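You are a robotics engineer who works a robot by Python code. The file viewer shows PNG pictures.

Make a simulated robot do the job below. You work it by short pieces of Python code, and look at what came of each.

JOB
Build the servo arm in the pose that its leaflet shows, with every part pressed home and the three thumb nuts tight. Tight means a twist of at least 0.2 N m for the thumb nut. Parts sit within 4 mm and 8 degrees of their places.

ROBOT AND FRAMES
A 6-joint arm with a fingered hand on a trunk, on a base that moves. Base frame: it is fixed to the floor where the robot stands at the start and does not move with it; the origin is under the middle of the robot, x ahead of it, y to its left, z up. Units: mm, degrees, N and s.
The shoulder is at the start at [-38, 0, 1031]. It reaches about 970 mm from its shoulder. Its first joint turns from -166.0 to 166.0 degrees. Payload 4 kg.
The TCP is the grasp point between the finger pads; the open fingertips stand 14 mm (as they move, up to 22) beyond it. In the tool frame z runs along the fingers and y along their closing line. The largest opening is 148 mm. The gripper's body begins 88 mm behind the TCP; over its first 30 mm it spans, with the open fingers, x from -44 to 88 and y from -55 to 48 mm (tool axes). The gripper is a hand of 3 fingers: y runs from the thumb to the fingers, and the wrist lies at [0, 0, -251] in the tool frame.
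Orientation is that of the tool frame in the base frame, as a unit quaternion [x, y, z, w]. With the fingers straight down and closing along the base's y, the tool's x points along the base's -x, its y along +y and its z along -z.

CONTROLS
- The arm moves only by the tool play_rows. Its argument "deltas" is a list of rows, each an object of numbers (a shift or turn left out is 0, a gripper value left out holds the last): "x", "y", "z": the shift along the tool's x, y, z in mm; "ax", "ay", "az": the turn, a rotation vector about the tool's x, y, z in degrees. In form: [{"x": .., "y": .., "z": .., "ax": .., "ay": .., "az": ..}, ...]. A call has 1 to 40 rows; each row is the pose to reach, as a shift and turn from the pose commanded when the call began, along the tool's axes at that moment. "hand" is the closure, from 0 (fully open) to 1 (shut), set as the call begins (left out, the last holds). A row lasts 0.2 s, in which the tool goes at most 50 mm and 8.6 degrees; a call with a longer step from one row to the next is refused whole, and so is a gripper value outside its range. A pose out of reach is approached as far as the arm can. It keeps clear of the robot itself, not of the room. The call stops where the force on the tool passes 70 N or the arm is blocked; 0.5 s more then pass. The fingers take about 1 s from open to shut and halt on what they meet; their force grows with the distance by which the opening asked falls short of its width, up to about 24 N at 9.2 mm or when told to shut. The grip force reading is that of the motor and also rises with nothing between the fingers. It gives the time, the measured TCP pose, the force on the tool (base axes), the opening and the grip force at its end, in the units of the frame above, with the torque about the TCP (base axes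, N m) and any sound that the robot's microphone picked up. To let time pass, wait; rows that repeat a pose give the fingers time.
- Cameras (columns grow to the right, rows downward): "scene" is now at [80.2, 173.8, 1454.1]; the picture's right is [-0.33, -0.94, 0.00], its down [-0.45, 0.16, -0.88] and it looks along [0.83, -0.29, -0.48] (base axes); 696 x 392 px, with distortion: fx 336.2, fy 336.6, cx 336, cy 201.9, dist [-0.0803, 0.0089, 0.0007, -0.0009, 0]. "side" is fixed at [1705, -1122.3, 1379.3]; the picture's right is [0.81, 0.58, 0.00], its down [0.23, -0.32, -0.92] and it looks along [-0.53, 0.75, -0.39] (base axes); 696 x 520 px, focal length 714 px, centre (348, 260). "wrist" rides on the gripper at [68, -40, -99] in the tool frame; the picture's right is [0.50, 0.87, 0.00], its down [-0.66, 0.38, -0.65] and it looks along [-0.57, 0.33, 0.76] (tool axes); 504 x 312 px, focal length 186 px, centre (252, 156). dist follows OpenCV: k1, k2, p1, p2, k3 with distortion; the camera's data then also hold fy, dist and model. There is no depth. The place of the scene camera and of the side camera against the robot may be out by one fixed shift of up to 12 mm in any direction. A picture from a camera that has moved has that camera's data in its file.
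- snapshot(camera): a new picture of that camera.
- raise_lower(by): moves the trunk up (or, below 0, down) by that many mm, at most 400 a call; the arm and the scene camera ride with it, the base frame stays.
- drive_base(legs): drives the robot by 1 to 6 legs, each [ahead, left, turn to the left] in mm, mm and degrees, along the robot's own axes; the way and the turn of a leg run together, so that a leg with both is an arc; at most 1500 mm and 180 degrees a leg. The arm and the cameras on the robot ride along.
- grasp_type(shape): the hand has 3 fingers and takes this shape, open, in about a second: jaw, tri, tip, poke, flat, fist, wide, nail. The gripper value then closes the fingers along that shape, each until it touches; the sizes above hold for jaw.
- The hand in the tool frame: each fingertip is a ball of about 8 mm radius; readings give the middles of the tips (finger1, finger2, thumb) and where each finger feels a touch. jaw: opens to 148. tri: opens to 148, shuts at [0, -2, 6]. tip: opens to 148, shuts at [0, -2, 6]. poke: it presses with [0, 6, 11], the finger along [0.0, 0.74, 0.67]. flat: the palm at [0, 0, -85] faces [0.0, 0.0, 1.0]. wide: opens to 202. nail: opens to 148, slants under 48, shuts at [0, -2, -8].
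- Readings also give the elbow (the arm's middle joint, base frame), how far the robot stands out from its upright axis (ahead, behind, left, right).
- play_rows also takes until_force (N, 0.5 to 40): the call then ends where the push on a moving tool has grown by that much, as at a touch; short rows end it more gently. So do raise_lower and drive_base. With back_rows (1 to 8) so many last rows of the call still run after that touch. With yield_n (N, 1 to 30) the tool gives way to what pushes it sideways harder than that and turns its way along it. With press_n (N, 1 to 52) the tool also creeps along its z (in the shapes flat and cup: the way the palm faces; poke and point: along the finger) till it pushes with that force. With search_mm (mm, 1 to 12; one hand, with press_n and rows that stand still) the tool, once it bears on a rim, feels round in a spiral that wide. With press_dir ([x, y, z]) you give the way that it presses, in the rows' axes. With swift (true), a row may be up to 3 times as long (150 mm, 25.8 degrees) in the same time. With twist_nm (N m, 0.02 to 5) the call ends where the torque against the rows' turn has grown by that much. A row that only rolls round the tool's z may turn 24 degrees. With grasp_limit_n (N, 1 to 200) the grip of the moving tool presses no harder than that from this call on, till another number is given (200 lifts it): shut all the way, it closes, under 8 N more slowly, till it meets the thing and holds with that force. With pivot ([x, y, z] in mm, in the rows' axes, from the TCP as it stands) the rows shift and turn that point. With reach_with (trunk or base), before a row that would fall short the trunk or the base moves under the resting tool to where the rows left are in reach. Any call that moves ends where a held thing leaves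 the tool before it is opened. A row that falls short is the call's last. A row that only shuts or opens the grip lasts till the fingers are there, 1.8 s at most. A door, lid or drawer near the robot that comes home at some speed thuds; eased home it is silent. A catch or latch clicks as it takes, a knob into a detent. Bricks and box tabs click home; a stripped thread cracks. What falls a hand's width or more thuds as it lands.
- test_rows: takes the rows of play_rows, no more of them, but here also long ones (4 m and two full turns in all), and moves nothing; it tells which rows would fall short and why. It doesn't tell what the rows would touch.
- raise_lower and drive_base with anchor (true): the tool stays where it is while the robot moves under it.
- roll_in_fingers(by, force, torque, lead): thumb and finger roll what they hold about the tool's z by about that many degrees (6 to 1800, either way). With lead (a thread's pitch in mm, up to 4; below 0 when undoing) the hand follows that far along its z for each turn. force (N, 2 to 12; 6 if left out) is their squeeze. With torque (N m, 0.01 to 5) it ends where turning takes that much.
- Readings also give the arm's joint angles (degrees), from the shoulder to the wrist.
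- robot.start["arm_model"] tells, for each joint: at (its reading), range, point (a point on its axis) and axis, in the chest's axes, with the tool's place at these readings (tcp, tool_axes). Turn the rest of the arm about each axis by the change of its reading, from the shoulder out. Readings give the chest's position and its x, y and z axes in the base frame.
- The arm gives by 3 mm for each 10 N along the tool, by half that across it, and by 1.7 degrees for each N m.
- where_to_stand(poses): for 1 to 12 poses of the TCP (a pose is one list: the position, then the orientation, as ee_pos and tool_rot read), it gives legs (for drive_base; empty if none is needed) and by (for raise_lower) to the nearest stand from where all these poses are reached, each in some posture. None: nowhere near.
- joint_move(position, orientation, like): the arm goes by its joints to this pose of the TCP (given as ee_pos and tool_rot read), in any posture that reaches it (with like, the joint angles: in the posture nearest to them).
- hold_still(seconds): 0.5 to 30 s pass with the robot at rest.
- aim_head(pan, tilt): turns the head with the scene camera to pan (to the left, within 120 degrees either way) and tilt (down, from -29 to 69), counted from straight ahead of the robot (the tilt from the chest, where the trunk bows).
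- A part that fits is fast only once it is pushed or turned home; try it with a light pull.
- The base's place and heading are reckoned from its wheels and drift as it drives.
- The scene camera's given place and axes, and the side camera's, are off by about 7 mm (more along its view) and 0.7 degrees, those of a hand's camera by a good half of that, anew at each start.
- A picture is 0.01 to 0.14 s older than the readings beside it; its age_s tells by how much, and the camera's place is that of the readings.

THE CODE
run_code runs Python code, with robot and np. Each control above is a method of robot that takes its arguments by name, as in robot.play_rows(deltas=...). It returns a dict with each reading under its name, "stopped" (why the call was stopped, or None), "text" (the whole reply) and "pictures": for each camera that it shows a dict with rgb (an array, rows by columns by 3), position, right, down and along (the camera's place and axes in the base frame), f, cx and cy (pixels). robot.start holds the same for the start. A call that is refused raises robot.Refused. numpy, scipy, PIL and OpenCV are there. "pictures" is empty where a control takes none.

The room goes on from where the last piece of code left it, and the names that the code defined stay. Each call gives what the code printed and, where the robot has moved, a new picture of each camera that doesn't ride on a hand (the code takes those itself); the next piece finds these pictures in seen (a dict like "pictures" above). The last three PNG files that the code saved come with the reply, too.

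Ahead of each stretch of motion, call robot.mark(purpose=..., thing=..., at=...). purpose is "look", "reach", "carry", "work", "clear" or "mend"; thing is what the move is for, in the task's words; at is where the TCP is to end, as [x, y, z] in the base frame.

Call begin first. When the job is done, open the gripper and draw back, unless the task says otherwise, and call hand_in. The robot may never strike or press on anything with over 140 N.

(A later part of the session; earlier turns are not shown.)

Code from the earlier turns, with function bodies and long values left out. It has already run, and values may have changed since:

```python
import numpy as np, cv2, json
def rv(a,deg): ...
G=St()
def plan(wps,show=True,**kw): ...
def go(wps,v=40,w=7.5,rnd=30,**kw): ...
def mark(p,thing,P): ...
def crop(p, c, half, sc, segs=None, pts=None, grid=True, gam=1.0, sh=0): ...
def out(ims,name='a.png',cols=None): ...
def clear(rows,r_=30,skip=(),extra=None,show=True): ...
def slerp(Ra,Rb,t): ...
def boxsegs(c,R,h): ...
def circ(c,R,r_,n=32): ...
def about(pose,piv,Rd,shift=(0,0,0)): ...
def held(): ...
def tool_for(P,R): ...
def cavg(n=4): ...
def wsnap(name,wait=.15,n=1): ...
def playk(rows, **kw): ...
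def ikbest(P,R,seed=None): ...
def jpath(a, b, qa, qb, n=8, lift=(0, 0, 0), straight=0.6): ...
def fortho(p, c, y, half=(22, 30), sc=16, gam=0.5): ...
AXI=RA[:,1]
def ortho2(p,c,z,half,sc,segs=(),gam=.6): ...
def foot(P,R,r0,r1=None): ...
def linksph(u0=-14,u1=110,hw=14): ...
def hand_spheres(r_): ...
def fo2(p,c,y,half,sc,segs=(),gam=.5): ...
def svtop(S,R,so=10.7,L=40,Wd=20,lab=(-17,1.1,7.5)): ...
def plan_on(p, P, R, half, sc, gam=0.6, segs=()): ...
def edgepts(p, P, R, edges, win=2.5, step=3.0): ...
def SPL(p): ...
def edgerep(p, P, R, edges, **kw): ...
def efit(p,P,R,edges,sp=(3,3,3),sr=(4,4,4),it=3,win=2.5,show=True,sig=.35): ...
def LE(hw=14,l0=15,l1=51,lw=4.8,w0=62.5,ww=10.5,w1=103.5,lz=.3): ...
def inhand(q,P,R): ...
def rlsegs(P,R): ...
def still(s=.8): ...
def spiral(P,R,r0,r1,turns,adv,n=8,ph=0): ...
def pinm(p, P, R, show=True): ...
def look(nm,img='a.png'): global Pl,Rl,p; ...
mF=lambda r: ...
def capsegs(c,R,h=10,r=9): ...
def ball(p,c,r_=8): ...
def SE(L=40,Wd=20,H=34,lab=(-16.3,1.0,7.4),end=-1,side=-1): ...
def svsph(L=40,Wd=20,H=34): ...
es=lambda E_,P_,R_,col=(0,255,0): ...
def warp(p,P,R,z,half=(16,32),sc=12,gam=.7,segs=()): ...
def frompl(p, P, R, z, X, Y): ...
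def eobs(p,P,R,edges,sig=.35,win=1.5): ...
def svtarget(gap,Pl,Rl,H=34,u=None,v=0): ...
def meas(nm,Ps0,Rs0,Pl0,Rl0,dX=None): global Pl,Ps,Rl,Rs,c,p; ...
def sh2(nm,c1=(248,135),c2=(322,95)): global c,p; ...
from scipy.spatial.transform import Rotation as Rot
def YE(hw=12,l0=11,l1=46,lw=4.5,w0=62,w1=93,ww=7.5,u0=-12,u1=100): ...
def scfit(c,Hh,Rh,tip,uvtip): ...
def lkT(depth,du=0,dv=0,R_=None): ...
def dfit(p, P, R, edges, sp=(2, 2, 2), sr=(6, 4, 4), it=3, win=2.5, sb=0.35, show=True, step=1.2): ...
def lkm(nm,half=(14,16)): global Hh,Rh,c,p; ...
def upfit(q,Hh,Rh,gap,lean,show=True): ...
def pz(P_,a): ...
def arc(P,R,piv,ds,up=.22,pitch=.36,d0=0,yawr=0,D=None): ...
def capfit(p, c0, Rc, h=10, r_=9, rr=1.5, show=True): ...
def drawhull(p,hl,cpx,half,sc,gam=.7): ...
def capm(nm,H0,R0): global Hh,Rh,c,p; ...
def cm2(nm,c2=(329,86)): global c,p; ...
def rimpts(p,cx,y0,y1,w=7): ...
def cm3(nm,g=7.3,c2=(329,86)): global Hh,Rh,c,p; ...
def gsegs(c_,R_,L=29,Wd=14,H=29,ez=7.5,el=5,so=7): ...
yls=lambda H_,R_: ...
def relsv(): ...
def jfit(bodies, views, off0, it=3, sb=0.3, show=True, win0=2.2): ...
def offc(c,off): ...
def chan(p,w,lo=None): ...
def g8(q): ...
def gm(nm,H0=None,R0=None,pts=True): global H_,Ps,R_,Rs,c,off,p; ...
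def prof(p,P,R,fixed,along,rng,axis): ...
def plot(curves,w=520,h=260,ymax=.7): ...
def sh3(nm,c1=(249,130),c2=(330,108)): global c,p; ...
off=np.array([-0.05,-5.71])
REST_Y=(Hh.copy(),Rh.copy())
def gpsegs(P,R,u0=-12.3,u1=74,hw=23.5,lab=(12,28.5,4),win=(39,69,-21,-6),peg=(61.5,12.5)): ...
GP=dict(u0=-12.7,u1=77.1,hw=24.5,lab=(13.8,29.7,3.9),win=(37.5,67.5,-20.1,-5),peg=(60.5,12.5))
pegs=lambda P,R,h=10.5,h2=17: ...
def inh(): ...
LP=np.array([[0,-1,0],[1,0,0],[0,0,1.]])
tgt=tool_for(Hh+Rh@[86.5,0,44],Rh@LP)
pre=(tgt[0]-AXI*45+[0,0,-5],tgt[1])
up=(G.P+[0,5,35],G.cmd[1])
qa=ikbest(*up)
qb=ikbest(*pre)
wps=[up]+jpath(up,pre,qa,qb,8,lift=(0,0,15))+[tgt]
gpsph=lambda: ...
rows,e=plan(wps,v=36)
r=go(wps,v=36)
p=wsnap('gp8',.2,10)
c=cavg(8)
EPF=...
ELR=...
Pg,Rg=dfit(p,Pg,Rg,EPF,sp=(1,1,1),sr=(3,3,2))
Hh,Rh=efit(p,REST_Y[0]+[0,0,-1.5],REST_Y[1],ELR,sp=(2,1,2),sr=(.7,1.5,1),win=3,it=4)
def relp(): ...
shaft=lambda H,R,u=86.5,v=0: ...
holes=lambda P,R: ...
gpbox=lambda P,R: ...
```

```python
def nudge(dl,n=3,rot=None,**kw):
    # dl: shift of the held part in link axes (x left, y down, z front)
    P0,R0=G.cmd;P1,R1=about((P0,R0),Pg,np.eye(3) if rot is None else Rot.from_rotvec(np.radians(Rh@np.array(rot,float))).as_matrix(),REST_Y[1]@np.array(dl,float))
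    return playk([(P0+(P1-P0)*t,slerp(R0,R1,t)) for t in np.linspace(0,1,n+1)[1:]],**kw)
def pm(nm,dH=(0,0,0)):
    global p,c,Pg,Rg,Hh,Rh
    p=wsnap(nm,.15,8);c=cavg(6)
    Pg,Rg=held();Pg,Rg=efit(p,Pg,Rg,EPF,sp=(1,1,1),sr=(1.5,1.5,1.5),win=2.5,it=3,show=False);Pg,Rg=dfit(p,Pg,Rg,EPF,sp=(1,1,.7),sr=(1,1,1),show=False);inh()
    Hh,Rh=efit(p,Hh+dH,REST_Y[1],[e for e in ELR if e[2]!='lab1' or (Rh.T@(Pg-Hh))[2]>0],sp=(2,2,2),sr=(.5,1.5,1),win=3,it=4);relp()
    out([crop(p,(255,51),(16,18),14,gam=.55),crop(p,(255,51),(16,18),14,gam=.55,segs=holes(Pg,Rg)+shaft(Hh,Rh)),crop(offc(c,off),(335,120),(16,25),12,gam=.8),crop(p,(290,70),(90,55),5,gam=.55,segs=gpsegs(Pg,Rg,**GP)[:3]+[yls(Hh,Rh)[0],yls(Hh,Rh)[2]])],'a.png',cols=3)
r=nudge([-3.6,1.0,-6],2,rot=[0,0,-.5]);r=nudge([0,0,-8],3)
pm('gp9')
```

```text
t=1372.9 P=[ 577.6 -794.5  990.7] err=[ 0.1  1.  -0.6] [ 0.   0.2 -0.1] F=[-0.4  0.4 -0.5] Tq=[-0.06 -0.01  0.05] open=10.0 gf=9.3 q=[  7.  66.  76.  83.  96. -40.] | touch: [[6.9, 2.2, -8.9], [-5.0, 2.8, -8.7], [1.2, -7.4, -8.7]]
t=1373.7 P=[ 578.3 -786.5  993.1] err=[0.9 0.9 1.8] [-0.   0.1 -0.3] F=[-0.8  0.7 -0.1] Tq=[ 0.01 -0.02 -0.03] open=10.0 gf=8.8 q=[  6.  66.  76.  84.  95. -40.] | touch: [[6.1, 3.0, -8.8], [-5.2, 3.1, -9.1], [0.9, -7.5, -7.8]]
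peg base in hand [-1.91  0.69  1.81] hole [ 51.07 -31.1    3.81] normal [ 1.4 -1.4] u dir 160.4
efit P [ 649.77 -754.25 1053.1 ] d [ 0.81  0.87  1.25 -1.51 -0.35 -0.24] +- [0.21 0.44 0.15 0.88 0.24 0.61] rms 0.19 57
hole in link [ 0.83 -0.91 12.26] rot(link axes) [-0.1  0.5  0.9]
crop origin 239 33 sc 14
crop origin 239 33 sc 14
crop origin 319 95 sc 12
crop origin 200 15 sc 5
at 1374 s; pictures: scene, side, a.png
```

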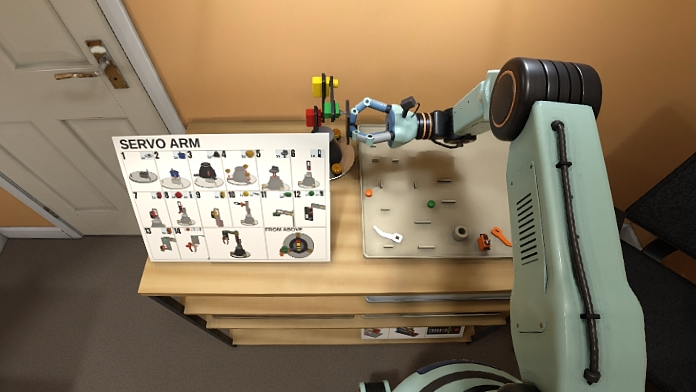

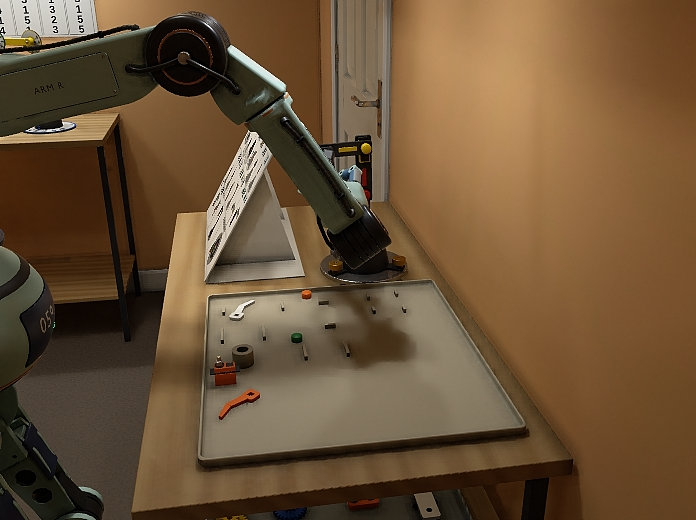

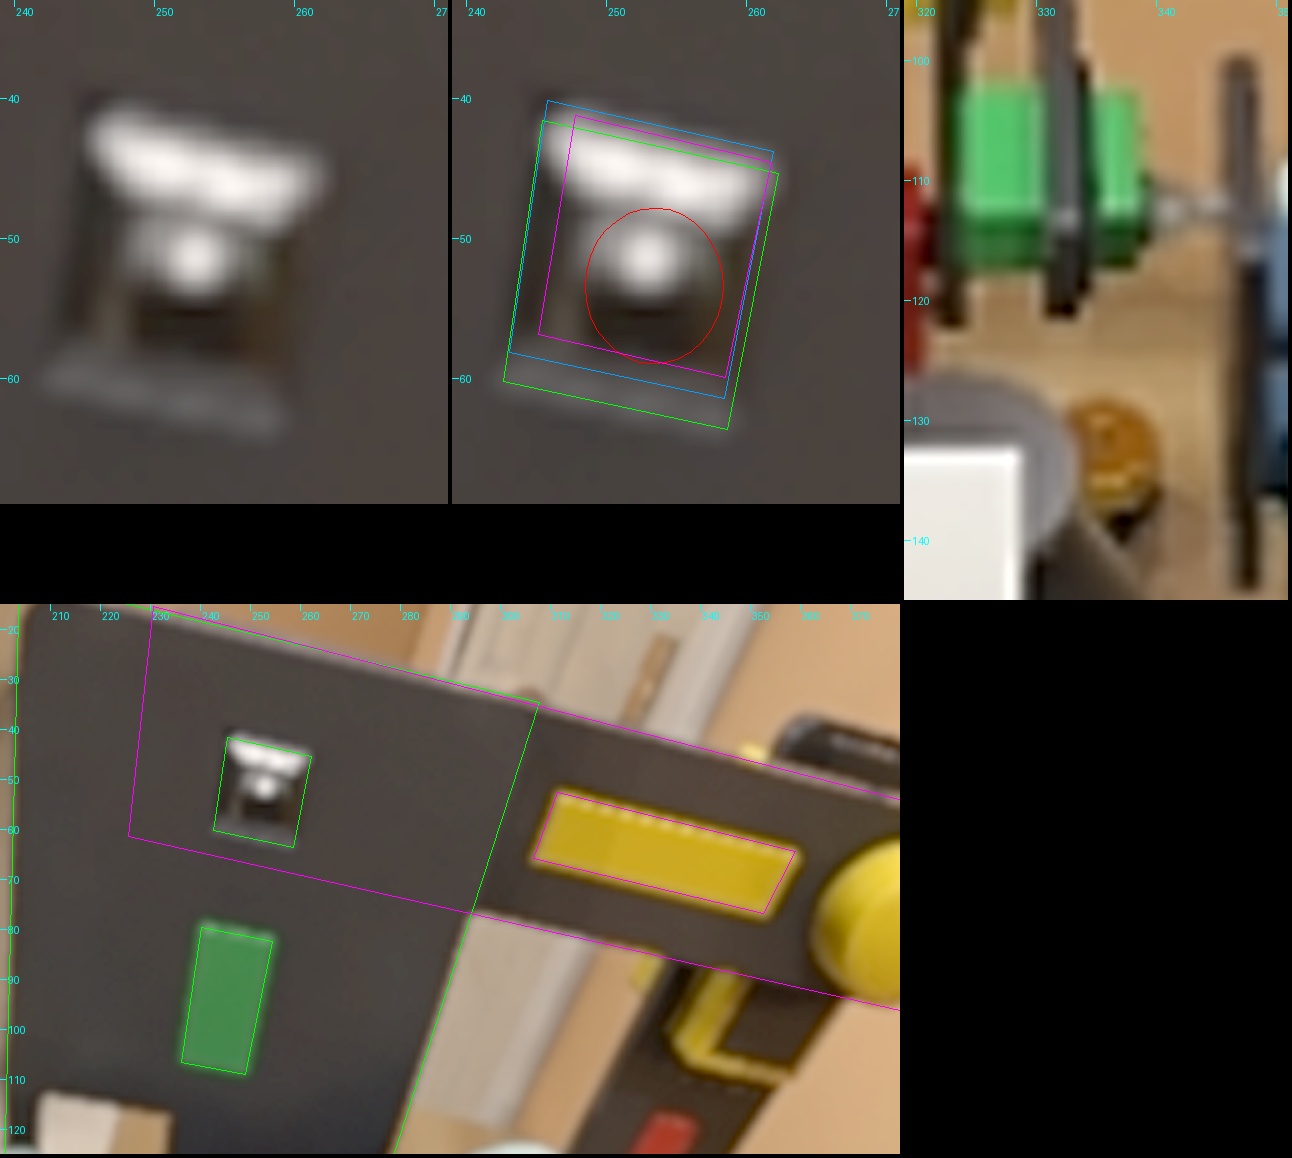

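```python
r=nudge([-.2,.4,-6],3);r=nudge([0,0,-5],5)
pm('gp10')
```

```text
t=1374.7 P=[ 578.4 -781.6  990.4] err=[ 0.8 -0.2 -0.5] [ 0.1 -0.   0.1] F=[-0.1  0.   0. ] Tq=[ 0.    0.   -0.01] open=10.0 gf=9.1 q=[  6.  66.  76.  84.  95. -40.] | touch: [[6.9, 2.2, -8.9], [-5.9, 2.8, -9.1], [0.4, -7.3, -9.8]]
t=1376.1 P=[ 577.3 -776.   989.5] err=[-0.3  0.5 -1.4] [ 0.1 -0.   0.1] F=[-0.4  0.1 -0.1] Tq=[-0.01 -0.01  0.  ] open=10.0 gf=8.8 q=[  6.  66.  76.  84.  95. -40.] | touch: [[7.1, 3.2, -8.0], [-5.0, 3.7, -9.1], [1.7, -7.7, -7.8]]
peg base in hand [ 0.89  0.31 -7.31] hole [ 52.02 -32.47   4.25] normal [ 6.7 -9.3] u dir 158.9
efit P [ 650.98 -756.4  1052.15] d [ 1.21 -2.15 -0.95 -1.61 -1.27 -6.99] +- [0.23 0.56 0.17 0.94 0.31 0.99] rms 0.29 59
hole in link [ 1.8  -1.16  9.9 ] rot(link axes) [ 7.1 -1.   2.6]
crop origin 239 33 sc 14
crop origin 239 33 sc 14
crop origin 319 95 sc 12
crop origin 200 15 sc 5
at 1376 s; pictures: scene, side, a.png
```

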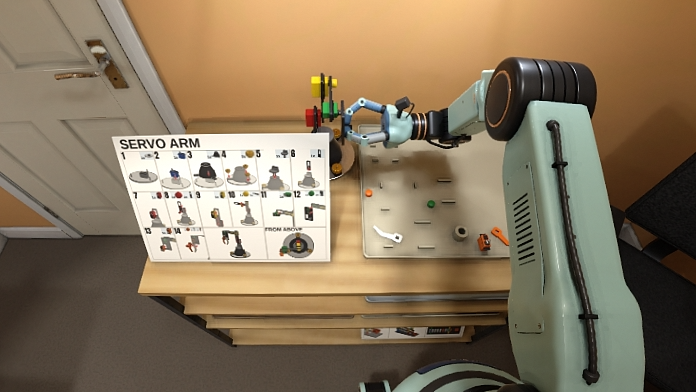

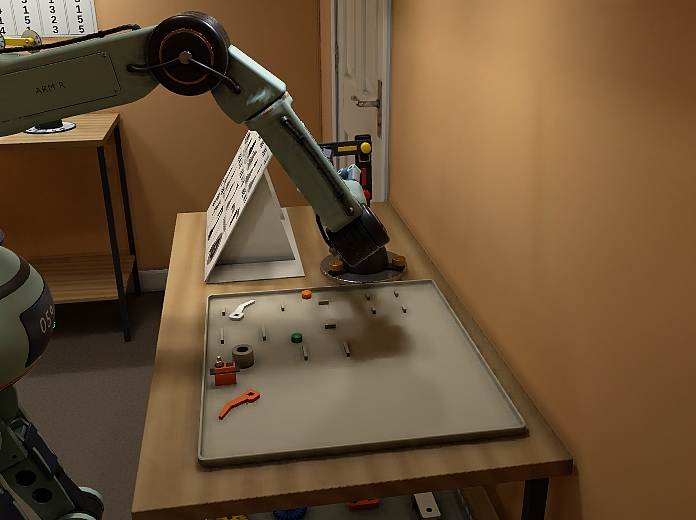

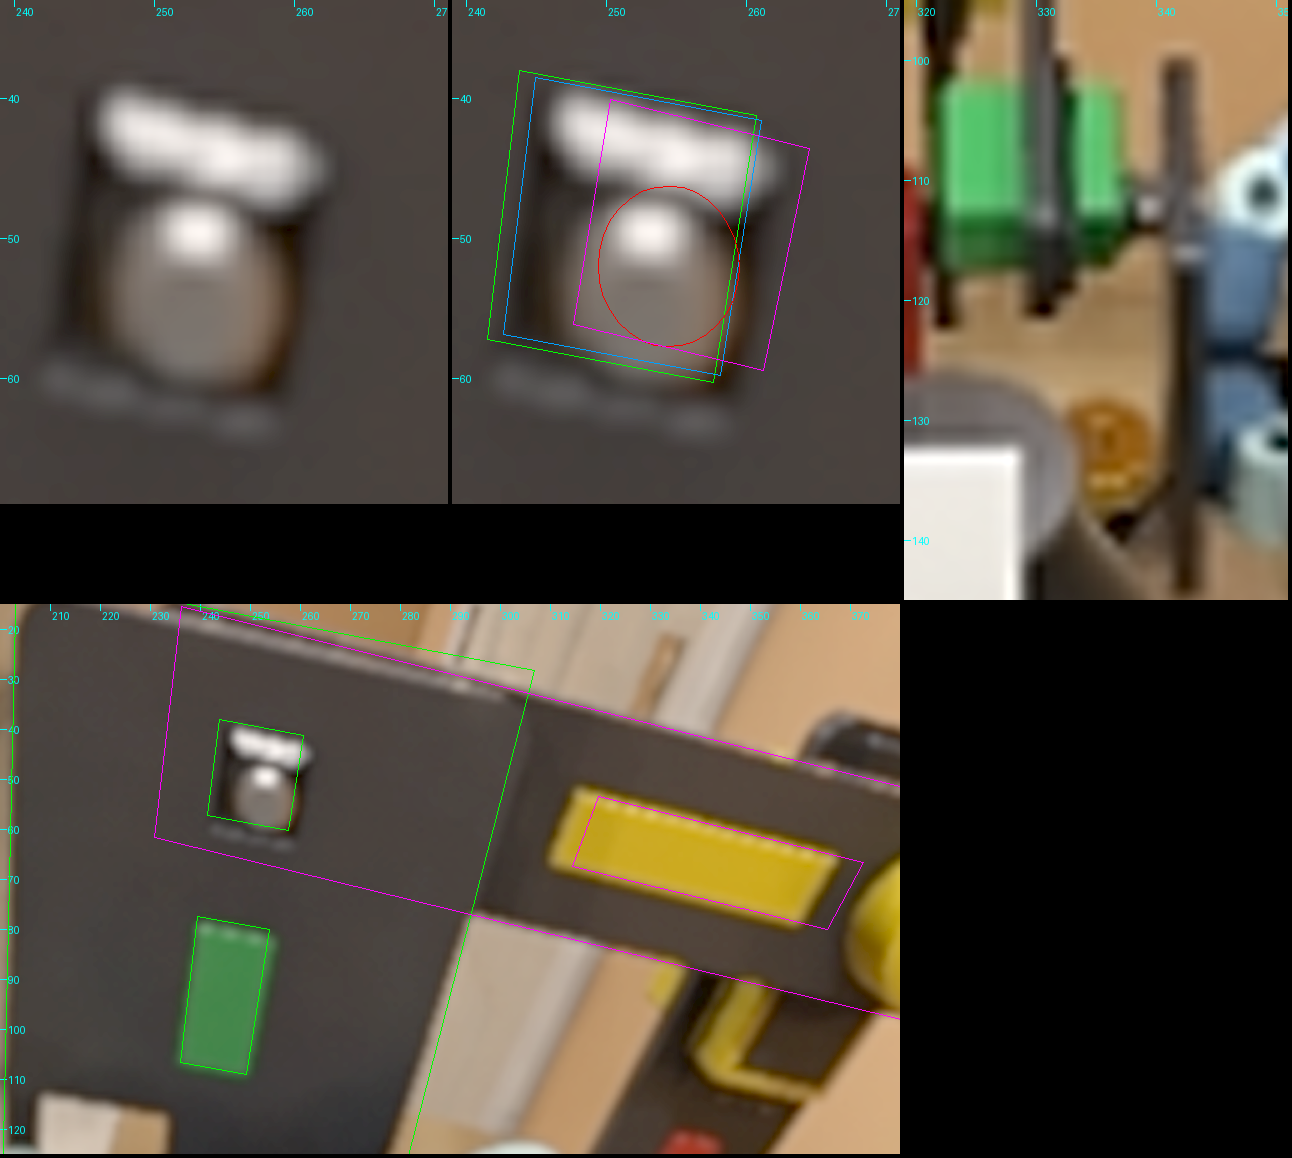

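```python
def mkh(hole,nrm,ud):
    z=np.r_[np.radians(nrm),-1.];z/=np.linalg.norm(z);x=np.array([np.cos(np.radians(ud)),np.sin(np.radians(ud)),0]);x-=z*(x@z);x/=np.linalg.norm(x)
    G.hP=np.array(hole,float);G.hR=np.array([x,np.cross(z,x),z]).T
mkh([51.07,-31.1,3.3],[1.2,-1.2],160.4);HG=(G.hP.copy(),G.hR.copy())
EPF2=[e for e in EPF if e[2] not in ('u0b',)]+[((-12.3,-20,-5),(-12.3,-14,-5),'u0b')]
Pg,Rg=held();Pg,Rg=dfit(p,Pg,Rg,EPF2,sp=(.7,.7,.3),sr=(.5,.5,.7),win=1.8);inh()
Hh=Pg-REST_Y[1]@[86.5,0,16.3+6];Hh,Rh=efit(p,Hh,REST_Y[1],ELR,sp=(2,2,1),sr=(.3,1.5,.5),win=2.5,it=4);relp()
shaft=lambda H,R,u=86.8,v=0:[(circ(H+R@[u,v,21.3],R,3.2),(255,0,0)),(boxsegs(H+R@[u,v,14],R,[3.9,3.9,2.3])[0],(255,0,255))]
out([crop(p,(254,51),(14,16),20,gam=.45),crop(p,(254,51),(14,16),20,gam=.55,segs=holes(Pg,Rg)+shaft(Hh,Rh)),crop(p,(290,70),(90,55),5,gam=.55,segs=gpsegs(Pg,Rg,**GP)[:3]+[yls(Hh,Rh)[0],yls(Hh,Rh)[2]])],'a.png',cols=2)
```

```text
dfit d [-0.18 -0.17 -0.03 -0.07 -0.27  0.01] +- [0.17 0.1  0.25 0.45 0.39 0.09] rms 0.13 {'lab+': (-0.07, 18), 'lab-': (0.18, 19), 'lab0': (-0.67, 8), 'lab1': (-0.17, 8), 's+': (-0.11, 27), 's-': (0.36, 74), 'u0b': (0.3, 11), 'w+b': (-0.17, 8), 'w0': (0.13, 16)}
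peg base in hand [-1.78  0.48  1.29] hole [ 51.19 -31.32   3.33] normal [ 1.5 -1.2] u dir 160.4
efit P [ 648.16 -751.84 1051.3 ] d [ 0.66 -1.48  0.57 -1.22 -0.33 -0.26] +- [0.2  0.4  0.14 0.87 0.22 0.46] rms 0.2 61
hole in link [0.6  0.51 4.83] rot(link axes) [ 0.2 -0.   1. ]
crop origin 240 35 sc 20
crop origin 240 35 sc 20
crop origin 200 15 sc 5
at 1376 s; pictures: a.png
```

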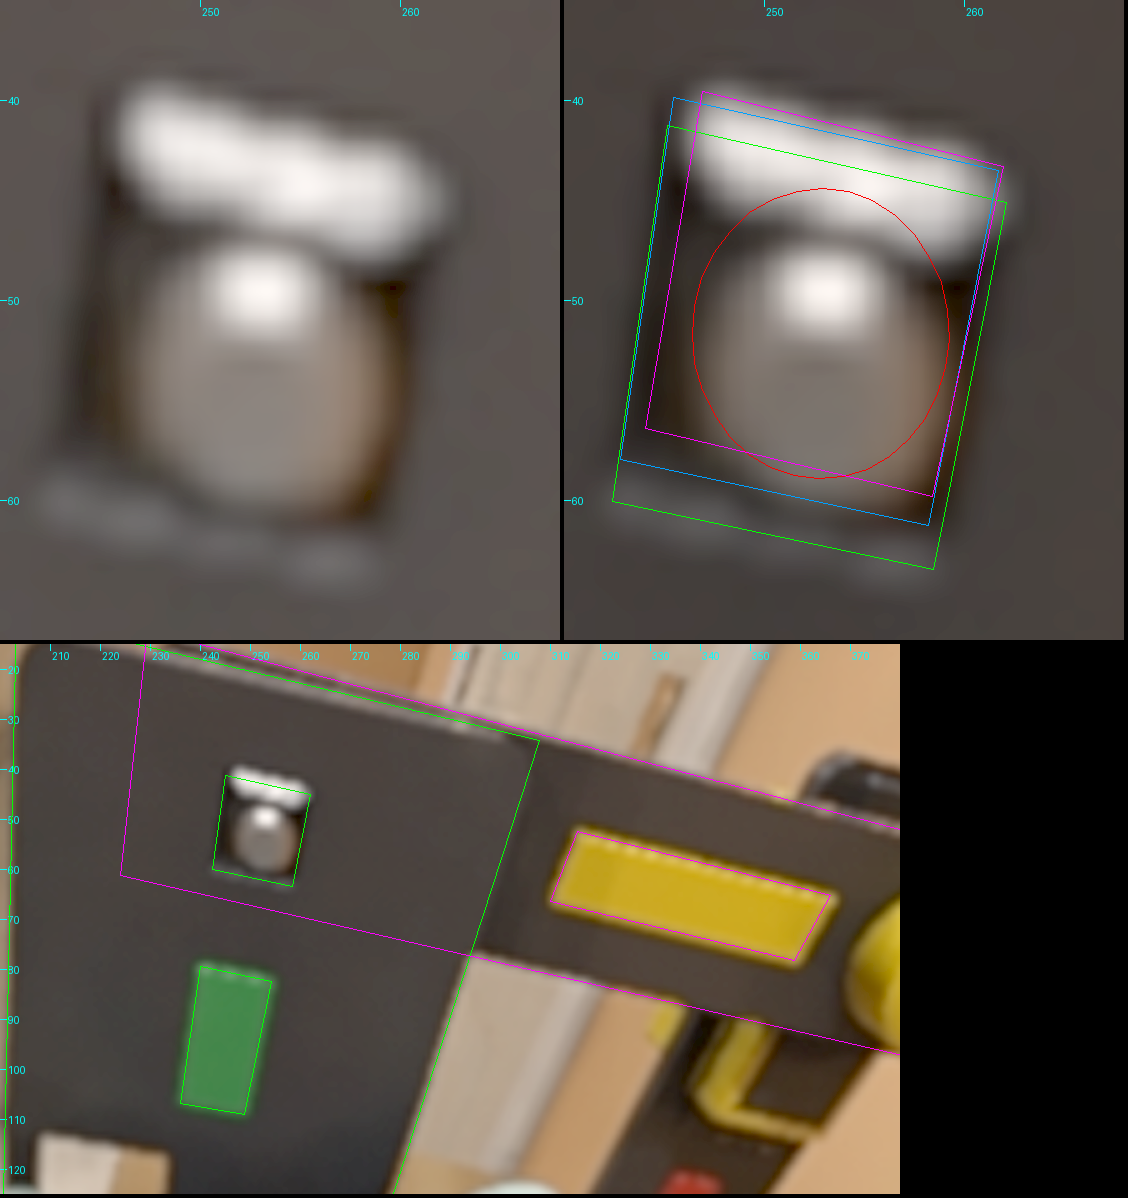

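```python
def pm(nm,gap=None):
    global p,c,Pg,Rg,Hh,Rh
    p=wsnap(nm,.15,8);c=cavg(6)
    Pg,Rg=held();Pg,Rg=dfit(p,Pg,Rg,EPF2,sp=(1,1,.5),sr=(1,1,1),win=2,show=False);inh()
    best=None
    for g in (0,2.5,5):
        H0=Pg-REST_Y[1]@[87,1,16.3+g];H1,R1=efit(p,H0,REST_Y[1],ELR,sp=(2,2,2),sr=(.3,1.5,.5),win=2.5,it=3,show=False)
        sc_=sum(x[2] for x in edgepts(p,H1,R1,ELR,win=1.0))
        if best is None or sc_>best[0]:best=(sc_,H1,R1)
    Hh,Rh=best[1:];print('link',Hh.round(1));relp()
    out([crop(p,(254,51),(14,16),14,gam=.5),crop(p,(254,51),(14,16),14,gam=.55,segs=holes(Pg,Rg)+shaft(Hh,Rh,86.8,1)),crop(offc(c,off),(331,120),(16,25),12,gam=.8),crop(p,(290,70),(90,55),5,gam=.55,segs=gpsegs(Pg,Rg,**GP)[:3]+[yls(Hh,Rh)[0],yls(Hh,Rh)[2]])],'a.png',cols=3)
r=nudge([-.5,.3,-.7],1);r=nudge([0,0,-2.4],3)
pm('gp11')
```

```text
t=1376.8 P=[ 579.6 -775.6  990.6] err=[ 1.6  0.1 -0.1] [ 0.1 -0.   0.1] F=[ 0.6 -0.4  1.3] Tq=[ 0.01 -0.    0.01] open=10.0 gf=8.9 q=[  5.  66.  76.  85.  94. -40.] | touch: [[8.1, 2.7, -8.7], [-5.1, 3.2, -9.4], [0.5, -6.9, -7.8]]
t=1377.7 P=[ 578.4 -772.4  990.5] err=[ 0.4  0.9 -0.2] [ 0.1 -0.   0.1] F=[-0.3 -1.6  0.5] Tq=[ 0.05 -0.06  0.01] open=10.1 gf=8.5 q=[  5.  66.  76.  85.  94. -40.] | touch: [[6.7, 2.8, -7.6], [-5.4, 2.0, -8.7], [0.8, -7.7, -7.8]]
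peg base in hand [-1.89  0.67  2.42] hole [ 51.52 -30.44   2.89] normal [1.5 1.7] u dir 161.2
link [ 649.2 -749.6 1052.7]
hole in link [-0.43  1.75  4.03] rot(link axes) [-2.  -2.8  0.6]
crop origin 240 35 sc 14
crop origin 240 35 sc 14
crop origin 315 95 sc 12
crop origin 200 15 sc 5
at 1378 s; pictures: scene, side, a.png
```

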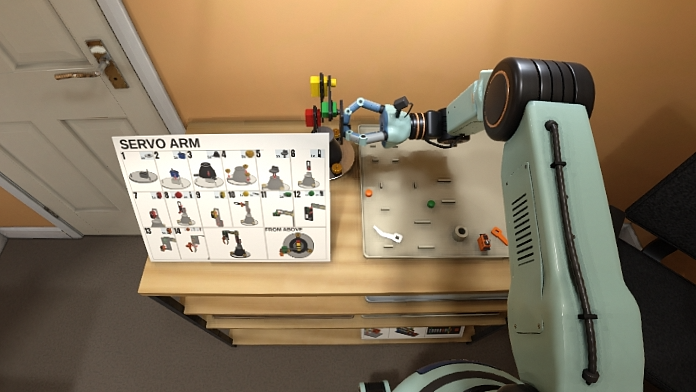

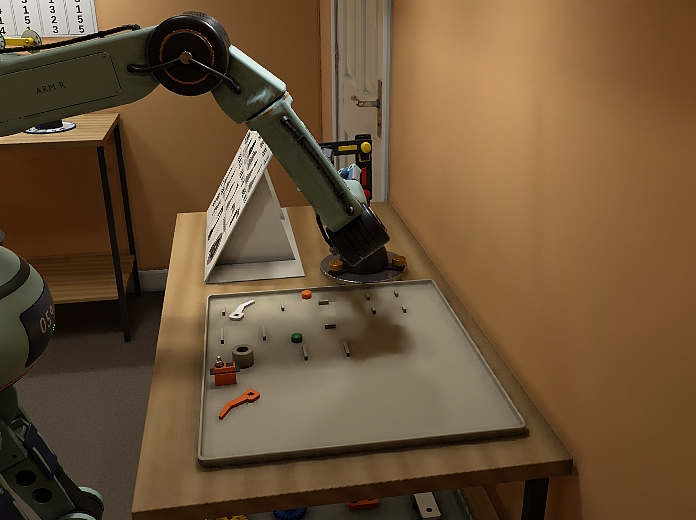

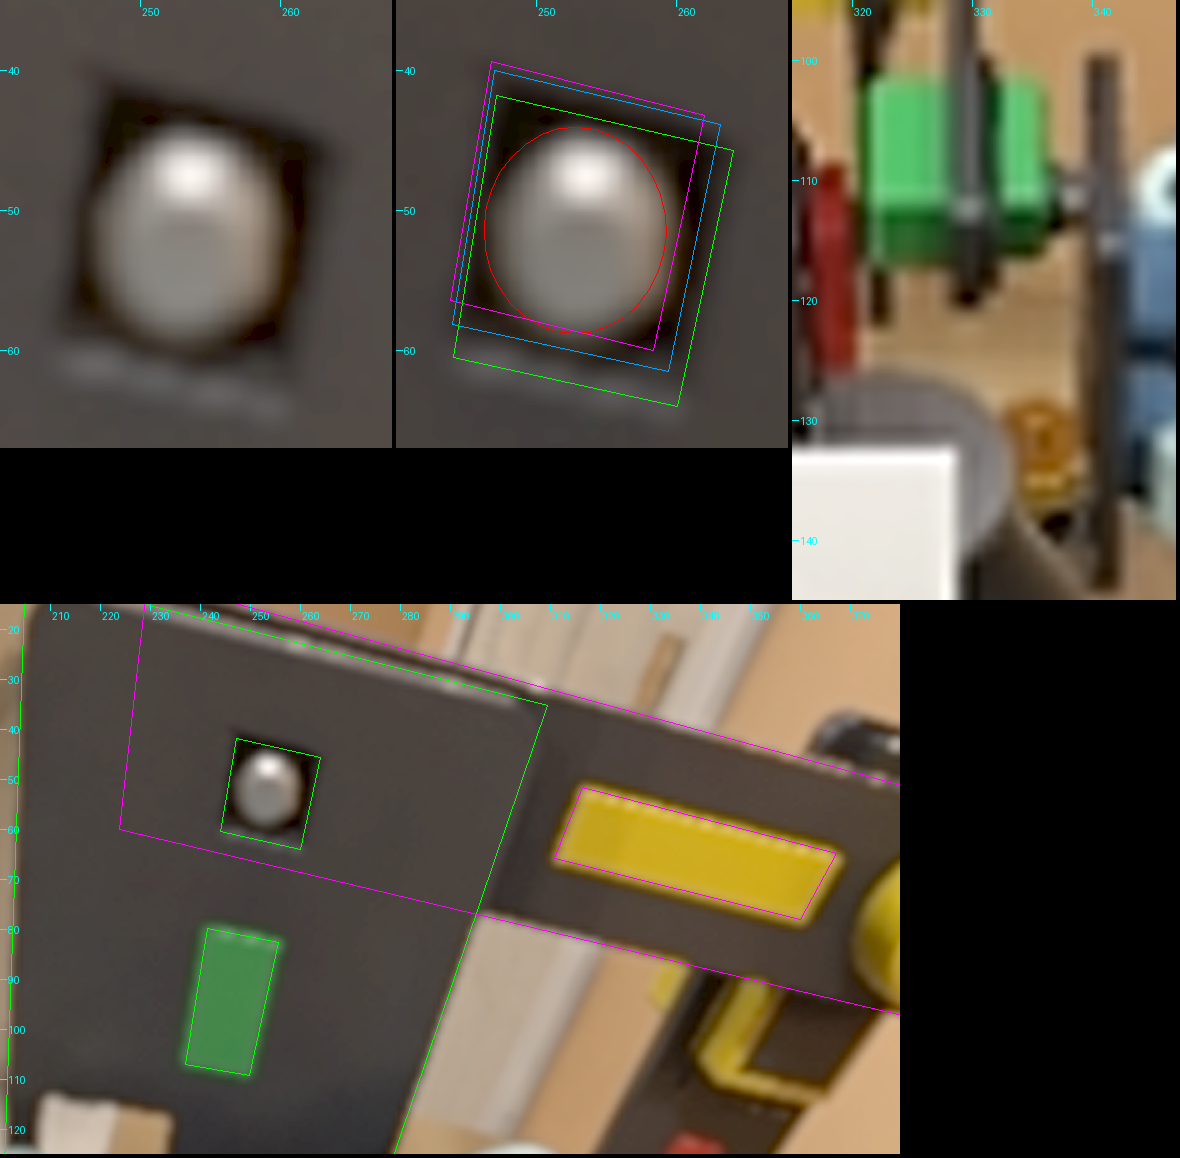

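```python
r=nudge([0,-1.1,-.4],2,rot=[2,1,0]);r=playk([G.cmd]*3,quiet=True);print(mF(r),r['torque'])
pm('gp12')
```

```text
t=1378.6 P=[ 578.3 -775.4  992.3] err=[ 0.3 -0.2  0.4] [-0.4  0.1 -0. ] F=[0.  0.  0.2] Tq=[ 0.01 -0.01 -0.02] open=10.1 gf=8.9 q=[  5.  64.  78.  84.  92. -41.] | touch: [[6.5, 3.6, -7.9], [-4.0, 1.8, -8.7], [0.8, -7.8, -7.8]]
[0.16 0.01 0.07] [0.04, 0.02, -0.01]
peg base in hand [-2.04  0.5   2.09] hole [ 51.45 -30.49   2.76] normal [0.8 0.1] u dir 161.3
link [ 649.2 -749.2 1053.5]
hole in link [-0.23  1.05  4.64] rot(link axes) [-0.  -0.1  0.5]
crop origin 240 35 sc 14
crop origin 240 35 sc 14
crop origin 315 95 sc 12
crop origin 200 15 sc 5
at 1379 s; pictures: scene, side, a.png
```

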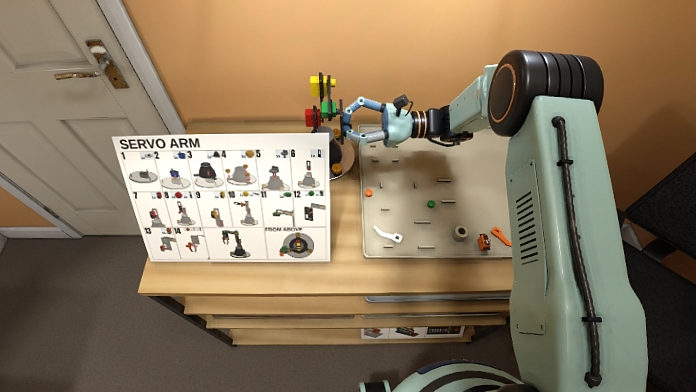

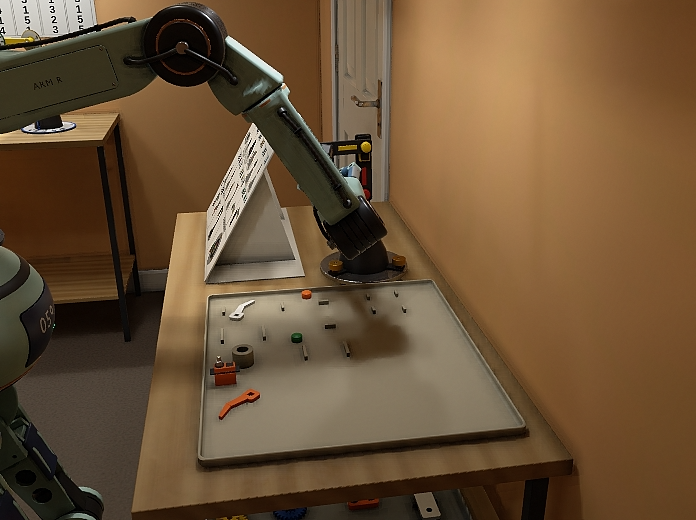

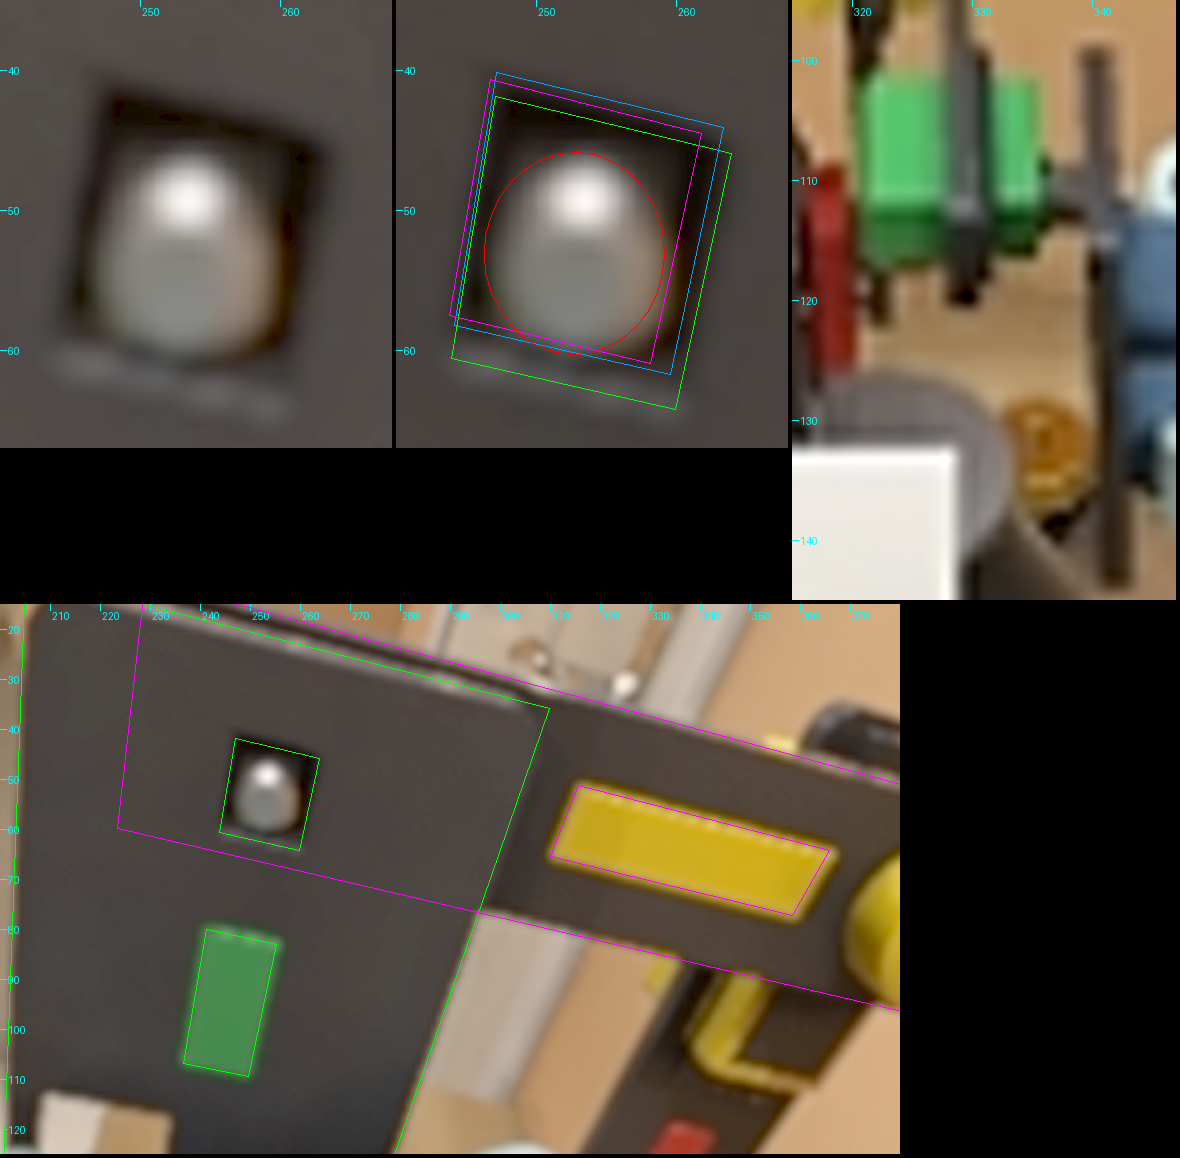

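```python
r=nudge([0,-.1,-1],1);r=nudge([0.2,-1.0,-3.5],4,rot=[.8,0,0]);r=playk([G.cmd]*3,quiet=True);print(mF(r),r['torque'])
pm('gp13')
```

```text
t=1379.7 P=[ 578.8 -773.9  990.6] err=[ 0.9  0.3 -1.4] [-0.3 -0.   0. ] F=[-0.4 -0.3  0. ] Tq=[ 0.01 -0.01  0.02] open=10.1 gf=8.9 q=[  5.  64.  78.  84.  92. -41.] | touch: [[7.2, 2.9, -8.3], [-4.8, 2.3, -8.9], [1.6, -7.1, -8.1]]
t=1380.7 P=[ 578.9 -770.7  992.5] err=[ 1.3  0.8 -0.6] [-0.1  0.2  0. ] F=[-0.4 -0.4 -0.4] Tq=[ 0.02 -0.02 -0.03] open=10.2 gf=9.2 q=[  5.  63.  79.  84.  91. -40.] | touch: [[6.7, 3.8, -7.3], [-4.5, 2.2, -8.8], [0.1, -6.5, -9.0]]
[-0.15 -0.08 -0.71] [-0.02, -0.03, 0.06]
peg base in hand [-2.13  0.47  2.1 ] hole [ 51.49 -30.28   2.74] normal [ 0.5 -0.3] u dir 161.5
link [ 650.4 -745.9 1053.1]
hole in link [-0.14  0.91  2.46] rot(link axes) [0.2 0.8 0.3]
crop origin 240 35 sc 14
crop origin 240 35 sc 14
crop origin 315 95 sc 12
crop origin 200 15 sc 5
at 1381 s; pictures: scene, side, a.png
```

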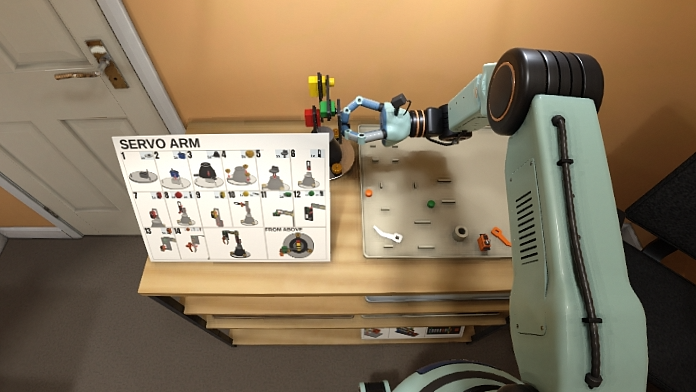

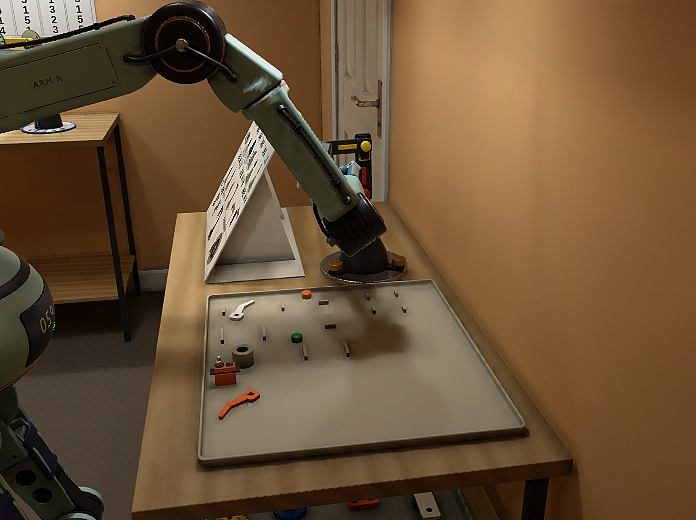

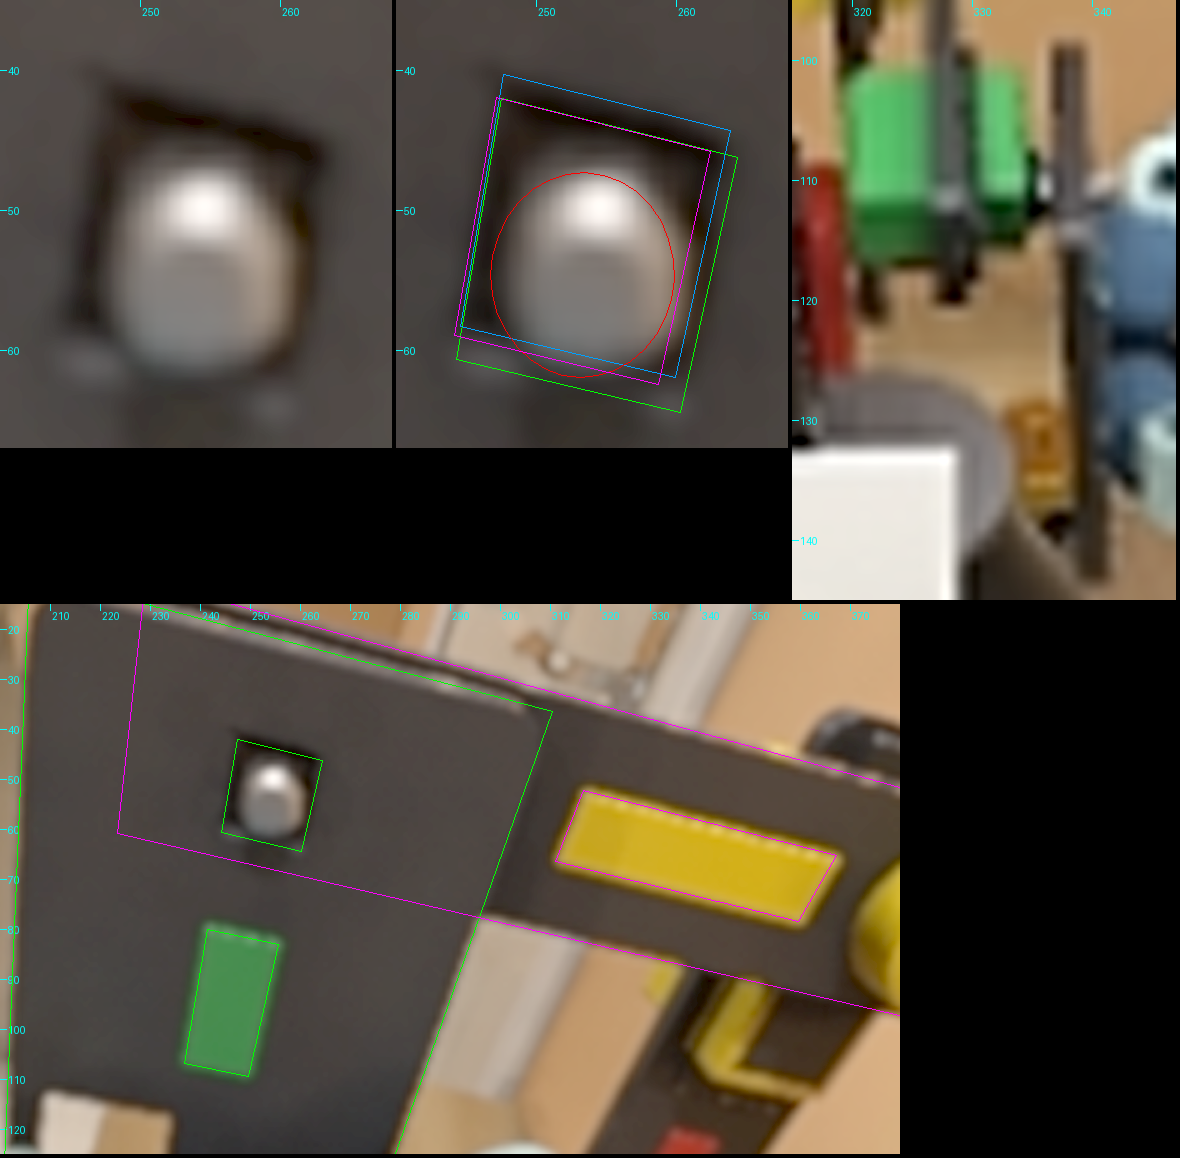

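```python
r=nudge([0.1,-.1,-4],4,rot=[.6,0,0]);r=playk([G.cmd]*3,quiet=True);print(mF(r),r['torque'])
pm('gp14')
```

```text
t=1382.5 P=[ 578.9 -768.2  992.1] err=[ 1.3 -0.1 -1.1] [ 0.   0.1 -0.5] F=[-0.8 -0.5 -1.3] Tq=[ 0.01 -0.01  0.  ] open=10.2 gf=9.4 q=[  5.  63.  80.  84.  90. -41.] | touch: [[6.7, 3.0, -8.1], [-4.8, 2.8, -8.9], [1.3, -7.3, -7.6]]
[-0.02 -0.23 -0.8 ] [0.03, 0.02, 0.0]
peg base in hand [-2.07  0.47  1.87] hole [ 51.14 -30.98   2.68] normal [ 0.6 -0.5] u dir 160.8
link [ 650.1 -745.7 1052.9]
hole in link [ 0.28  1.34 -0.21] rot(link axes) [-0.6  1.2  0.9]
crop origin 240 35 sc 14
crop origin 240 35 sc 14
crop origin 315 95 sc 12
crop origin 200 15 sc 5
at 1383 s; pictures: scene, side, a.png
```

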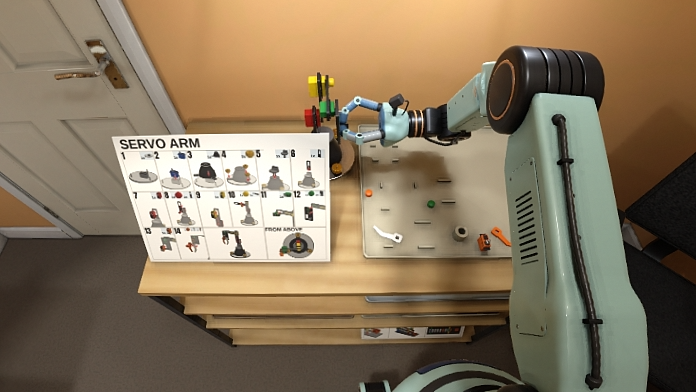

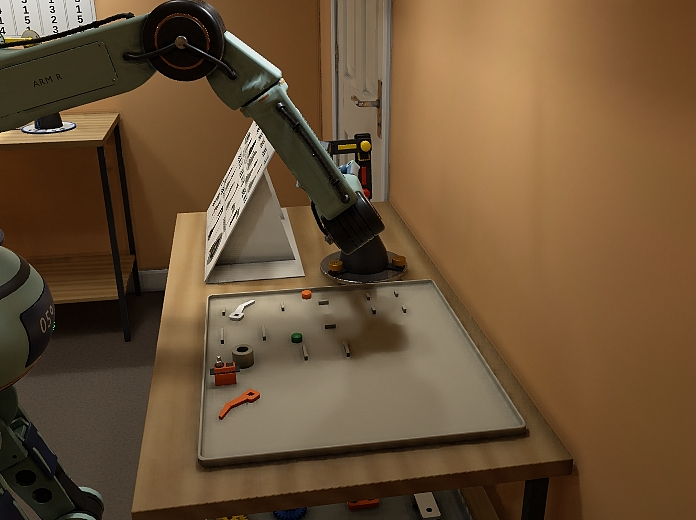

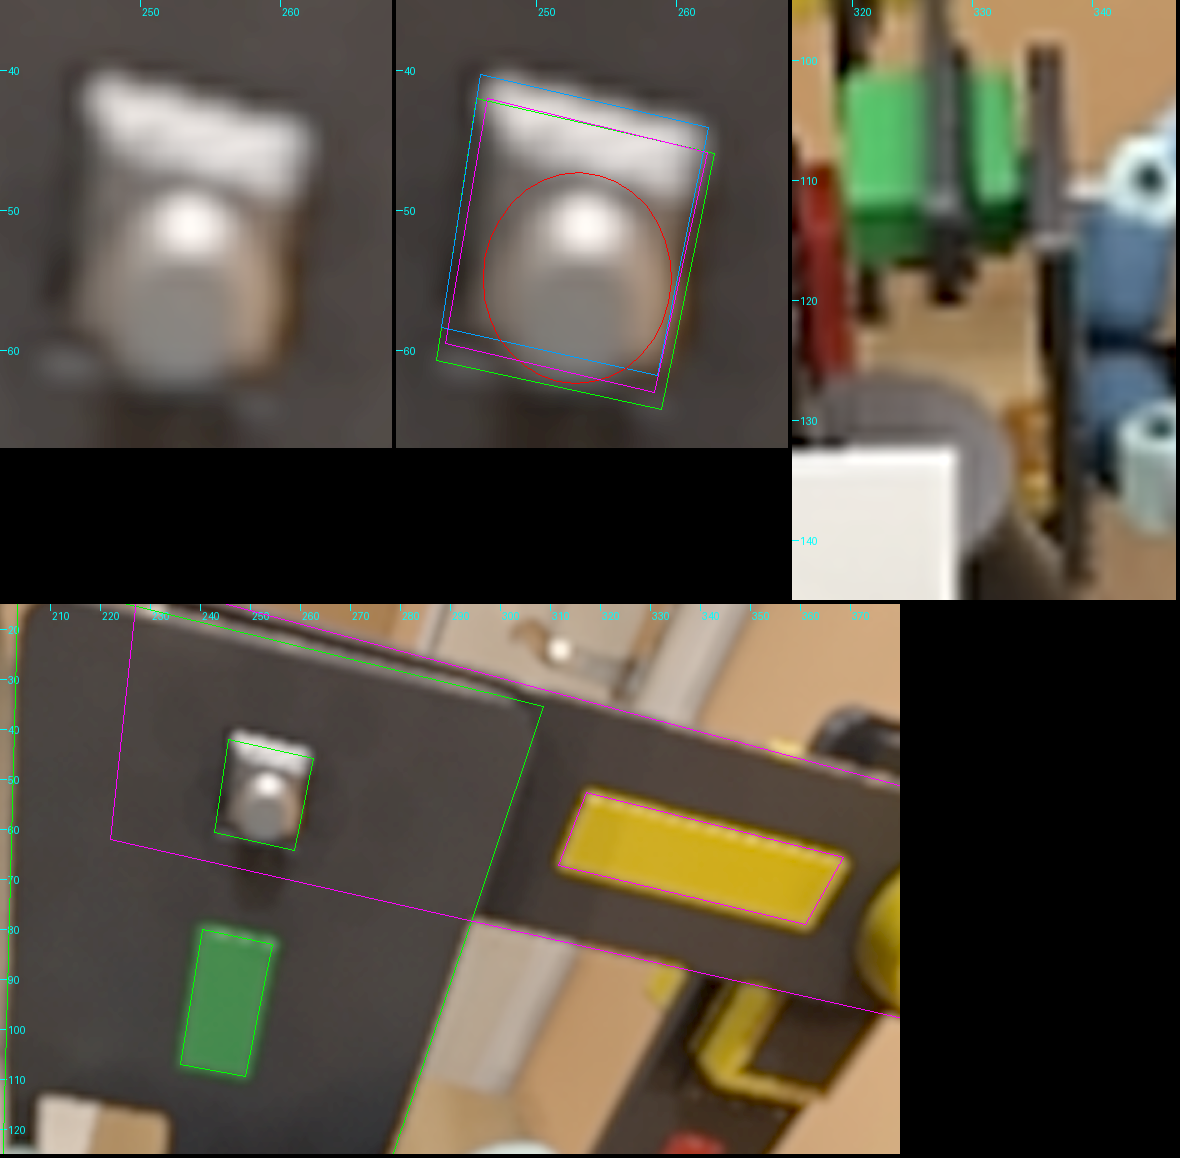

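```python
P0,R0=G.cmd
Rr=REST_Y[1];HOLE=REST_Y[0]+Rr@[86.8,1,16.3]
Rpress=rv([0,1,0],-12)@tool_for(HOLE,Rr@LP)[1]
# keep the tool square to the plate at rest
z_=-Rr[:,2];y_=Rpress[:,1]-z_*(z_@Rpress[:,1]);y_/=np.linalg.norm(y_);Rpress=np.array([np.cross(y_,z_),y_,z_]).T
mark('clear','green plate',P0-AXI*28)
r=playk([(P0+[0,0,-.5],R0)],hand=1-26/148)
r=playk([(P0-AXI*d+[0,0,-.5-.35*min(d,9)],R0) for d in (1.5,3,5,7,10,14,20,28)])
p=wsnap('gp15',.2,8);c=cavg(6)
out([crop(p,(270,80),(90,75),5,gam=.55),crop(offc(c,off),(340,120),(22,30),12,gam=.8)],'a.png')
```

```text
t=1384.2 P=[ 578.9 -768.2  992.2] err=[ 1.3 -0.1 -0.5] [ 0.   0.1 -0.5] F=[ 0.7 -0.   0.1] Tq=[-0.   -0.03 -0.02] open=26.2 gf=0.1 q=[  5.  63.  80.  84.  90. -41.]
t=1386.2 P=[ 577.5 -796.5  989.4] err=[-0.5 -0.4 -0.2] [ 0.   0.1 -0.5] F=[-0.3  0.   0.1] Tq=[-0.01  0.   -0.02] open=26.4 gf=0.0 q=[  7.  63.  79.  82.  92. -41.]
crop origin 180 5 sc 5
crop origin 318 90 sc 12
at 1386 s; pictures: scene, side, a.png
```

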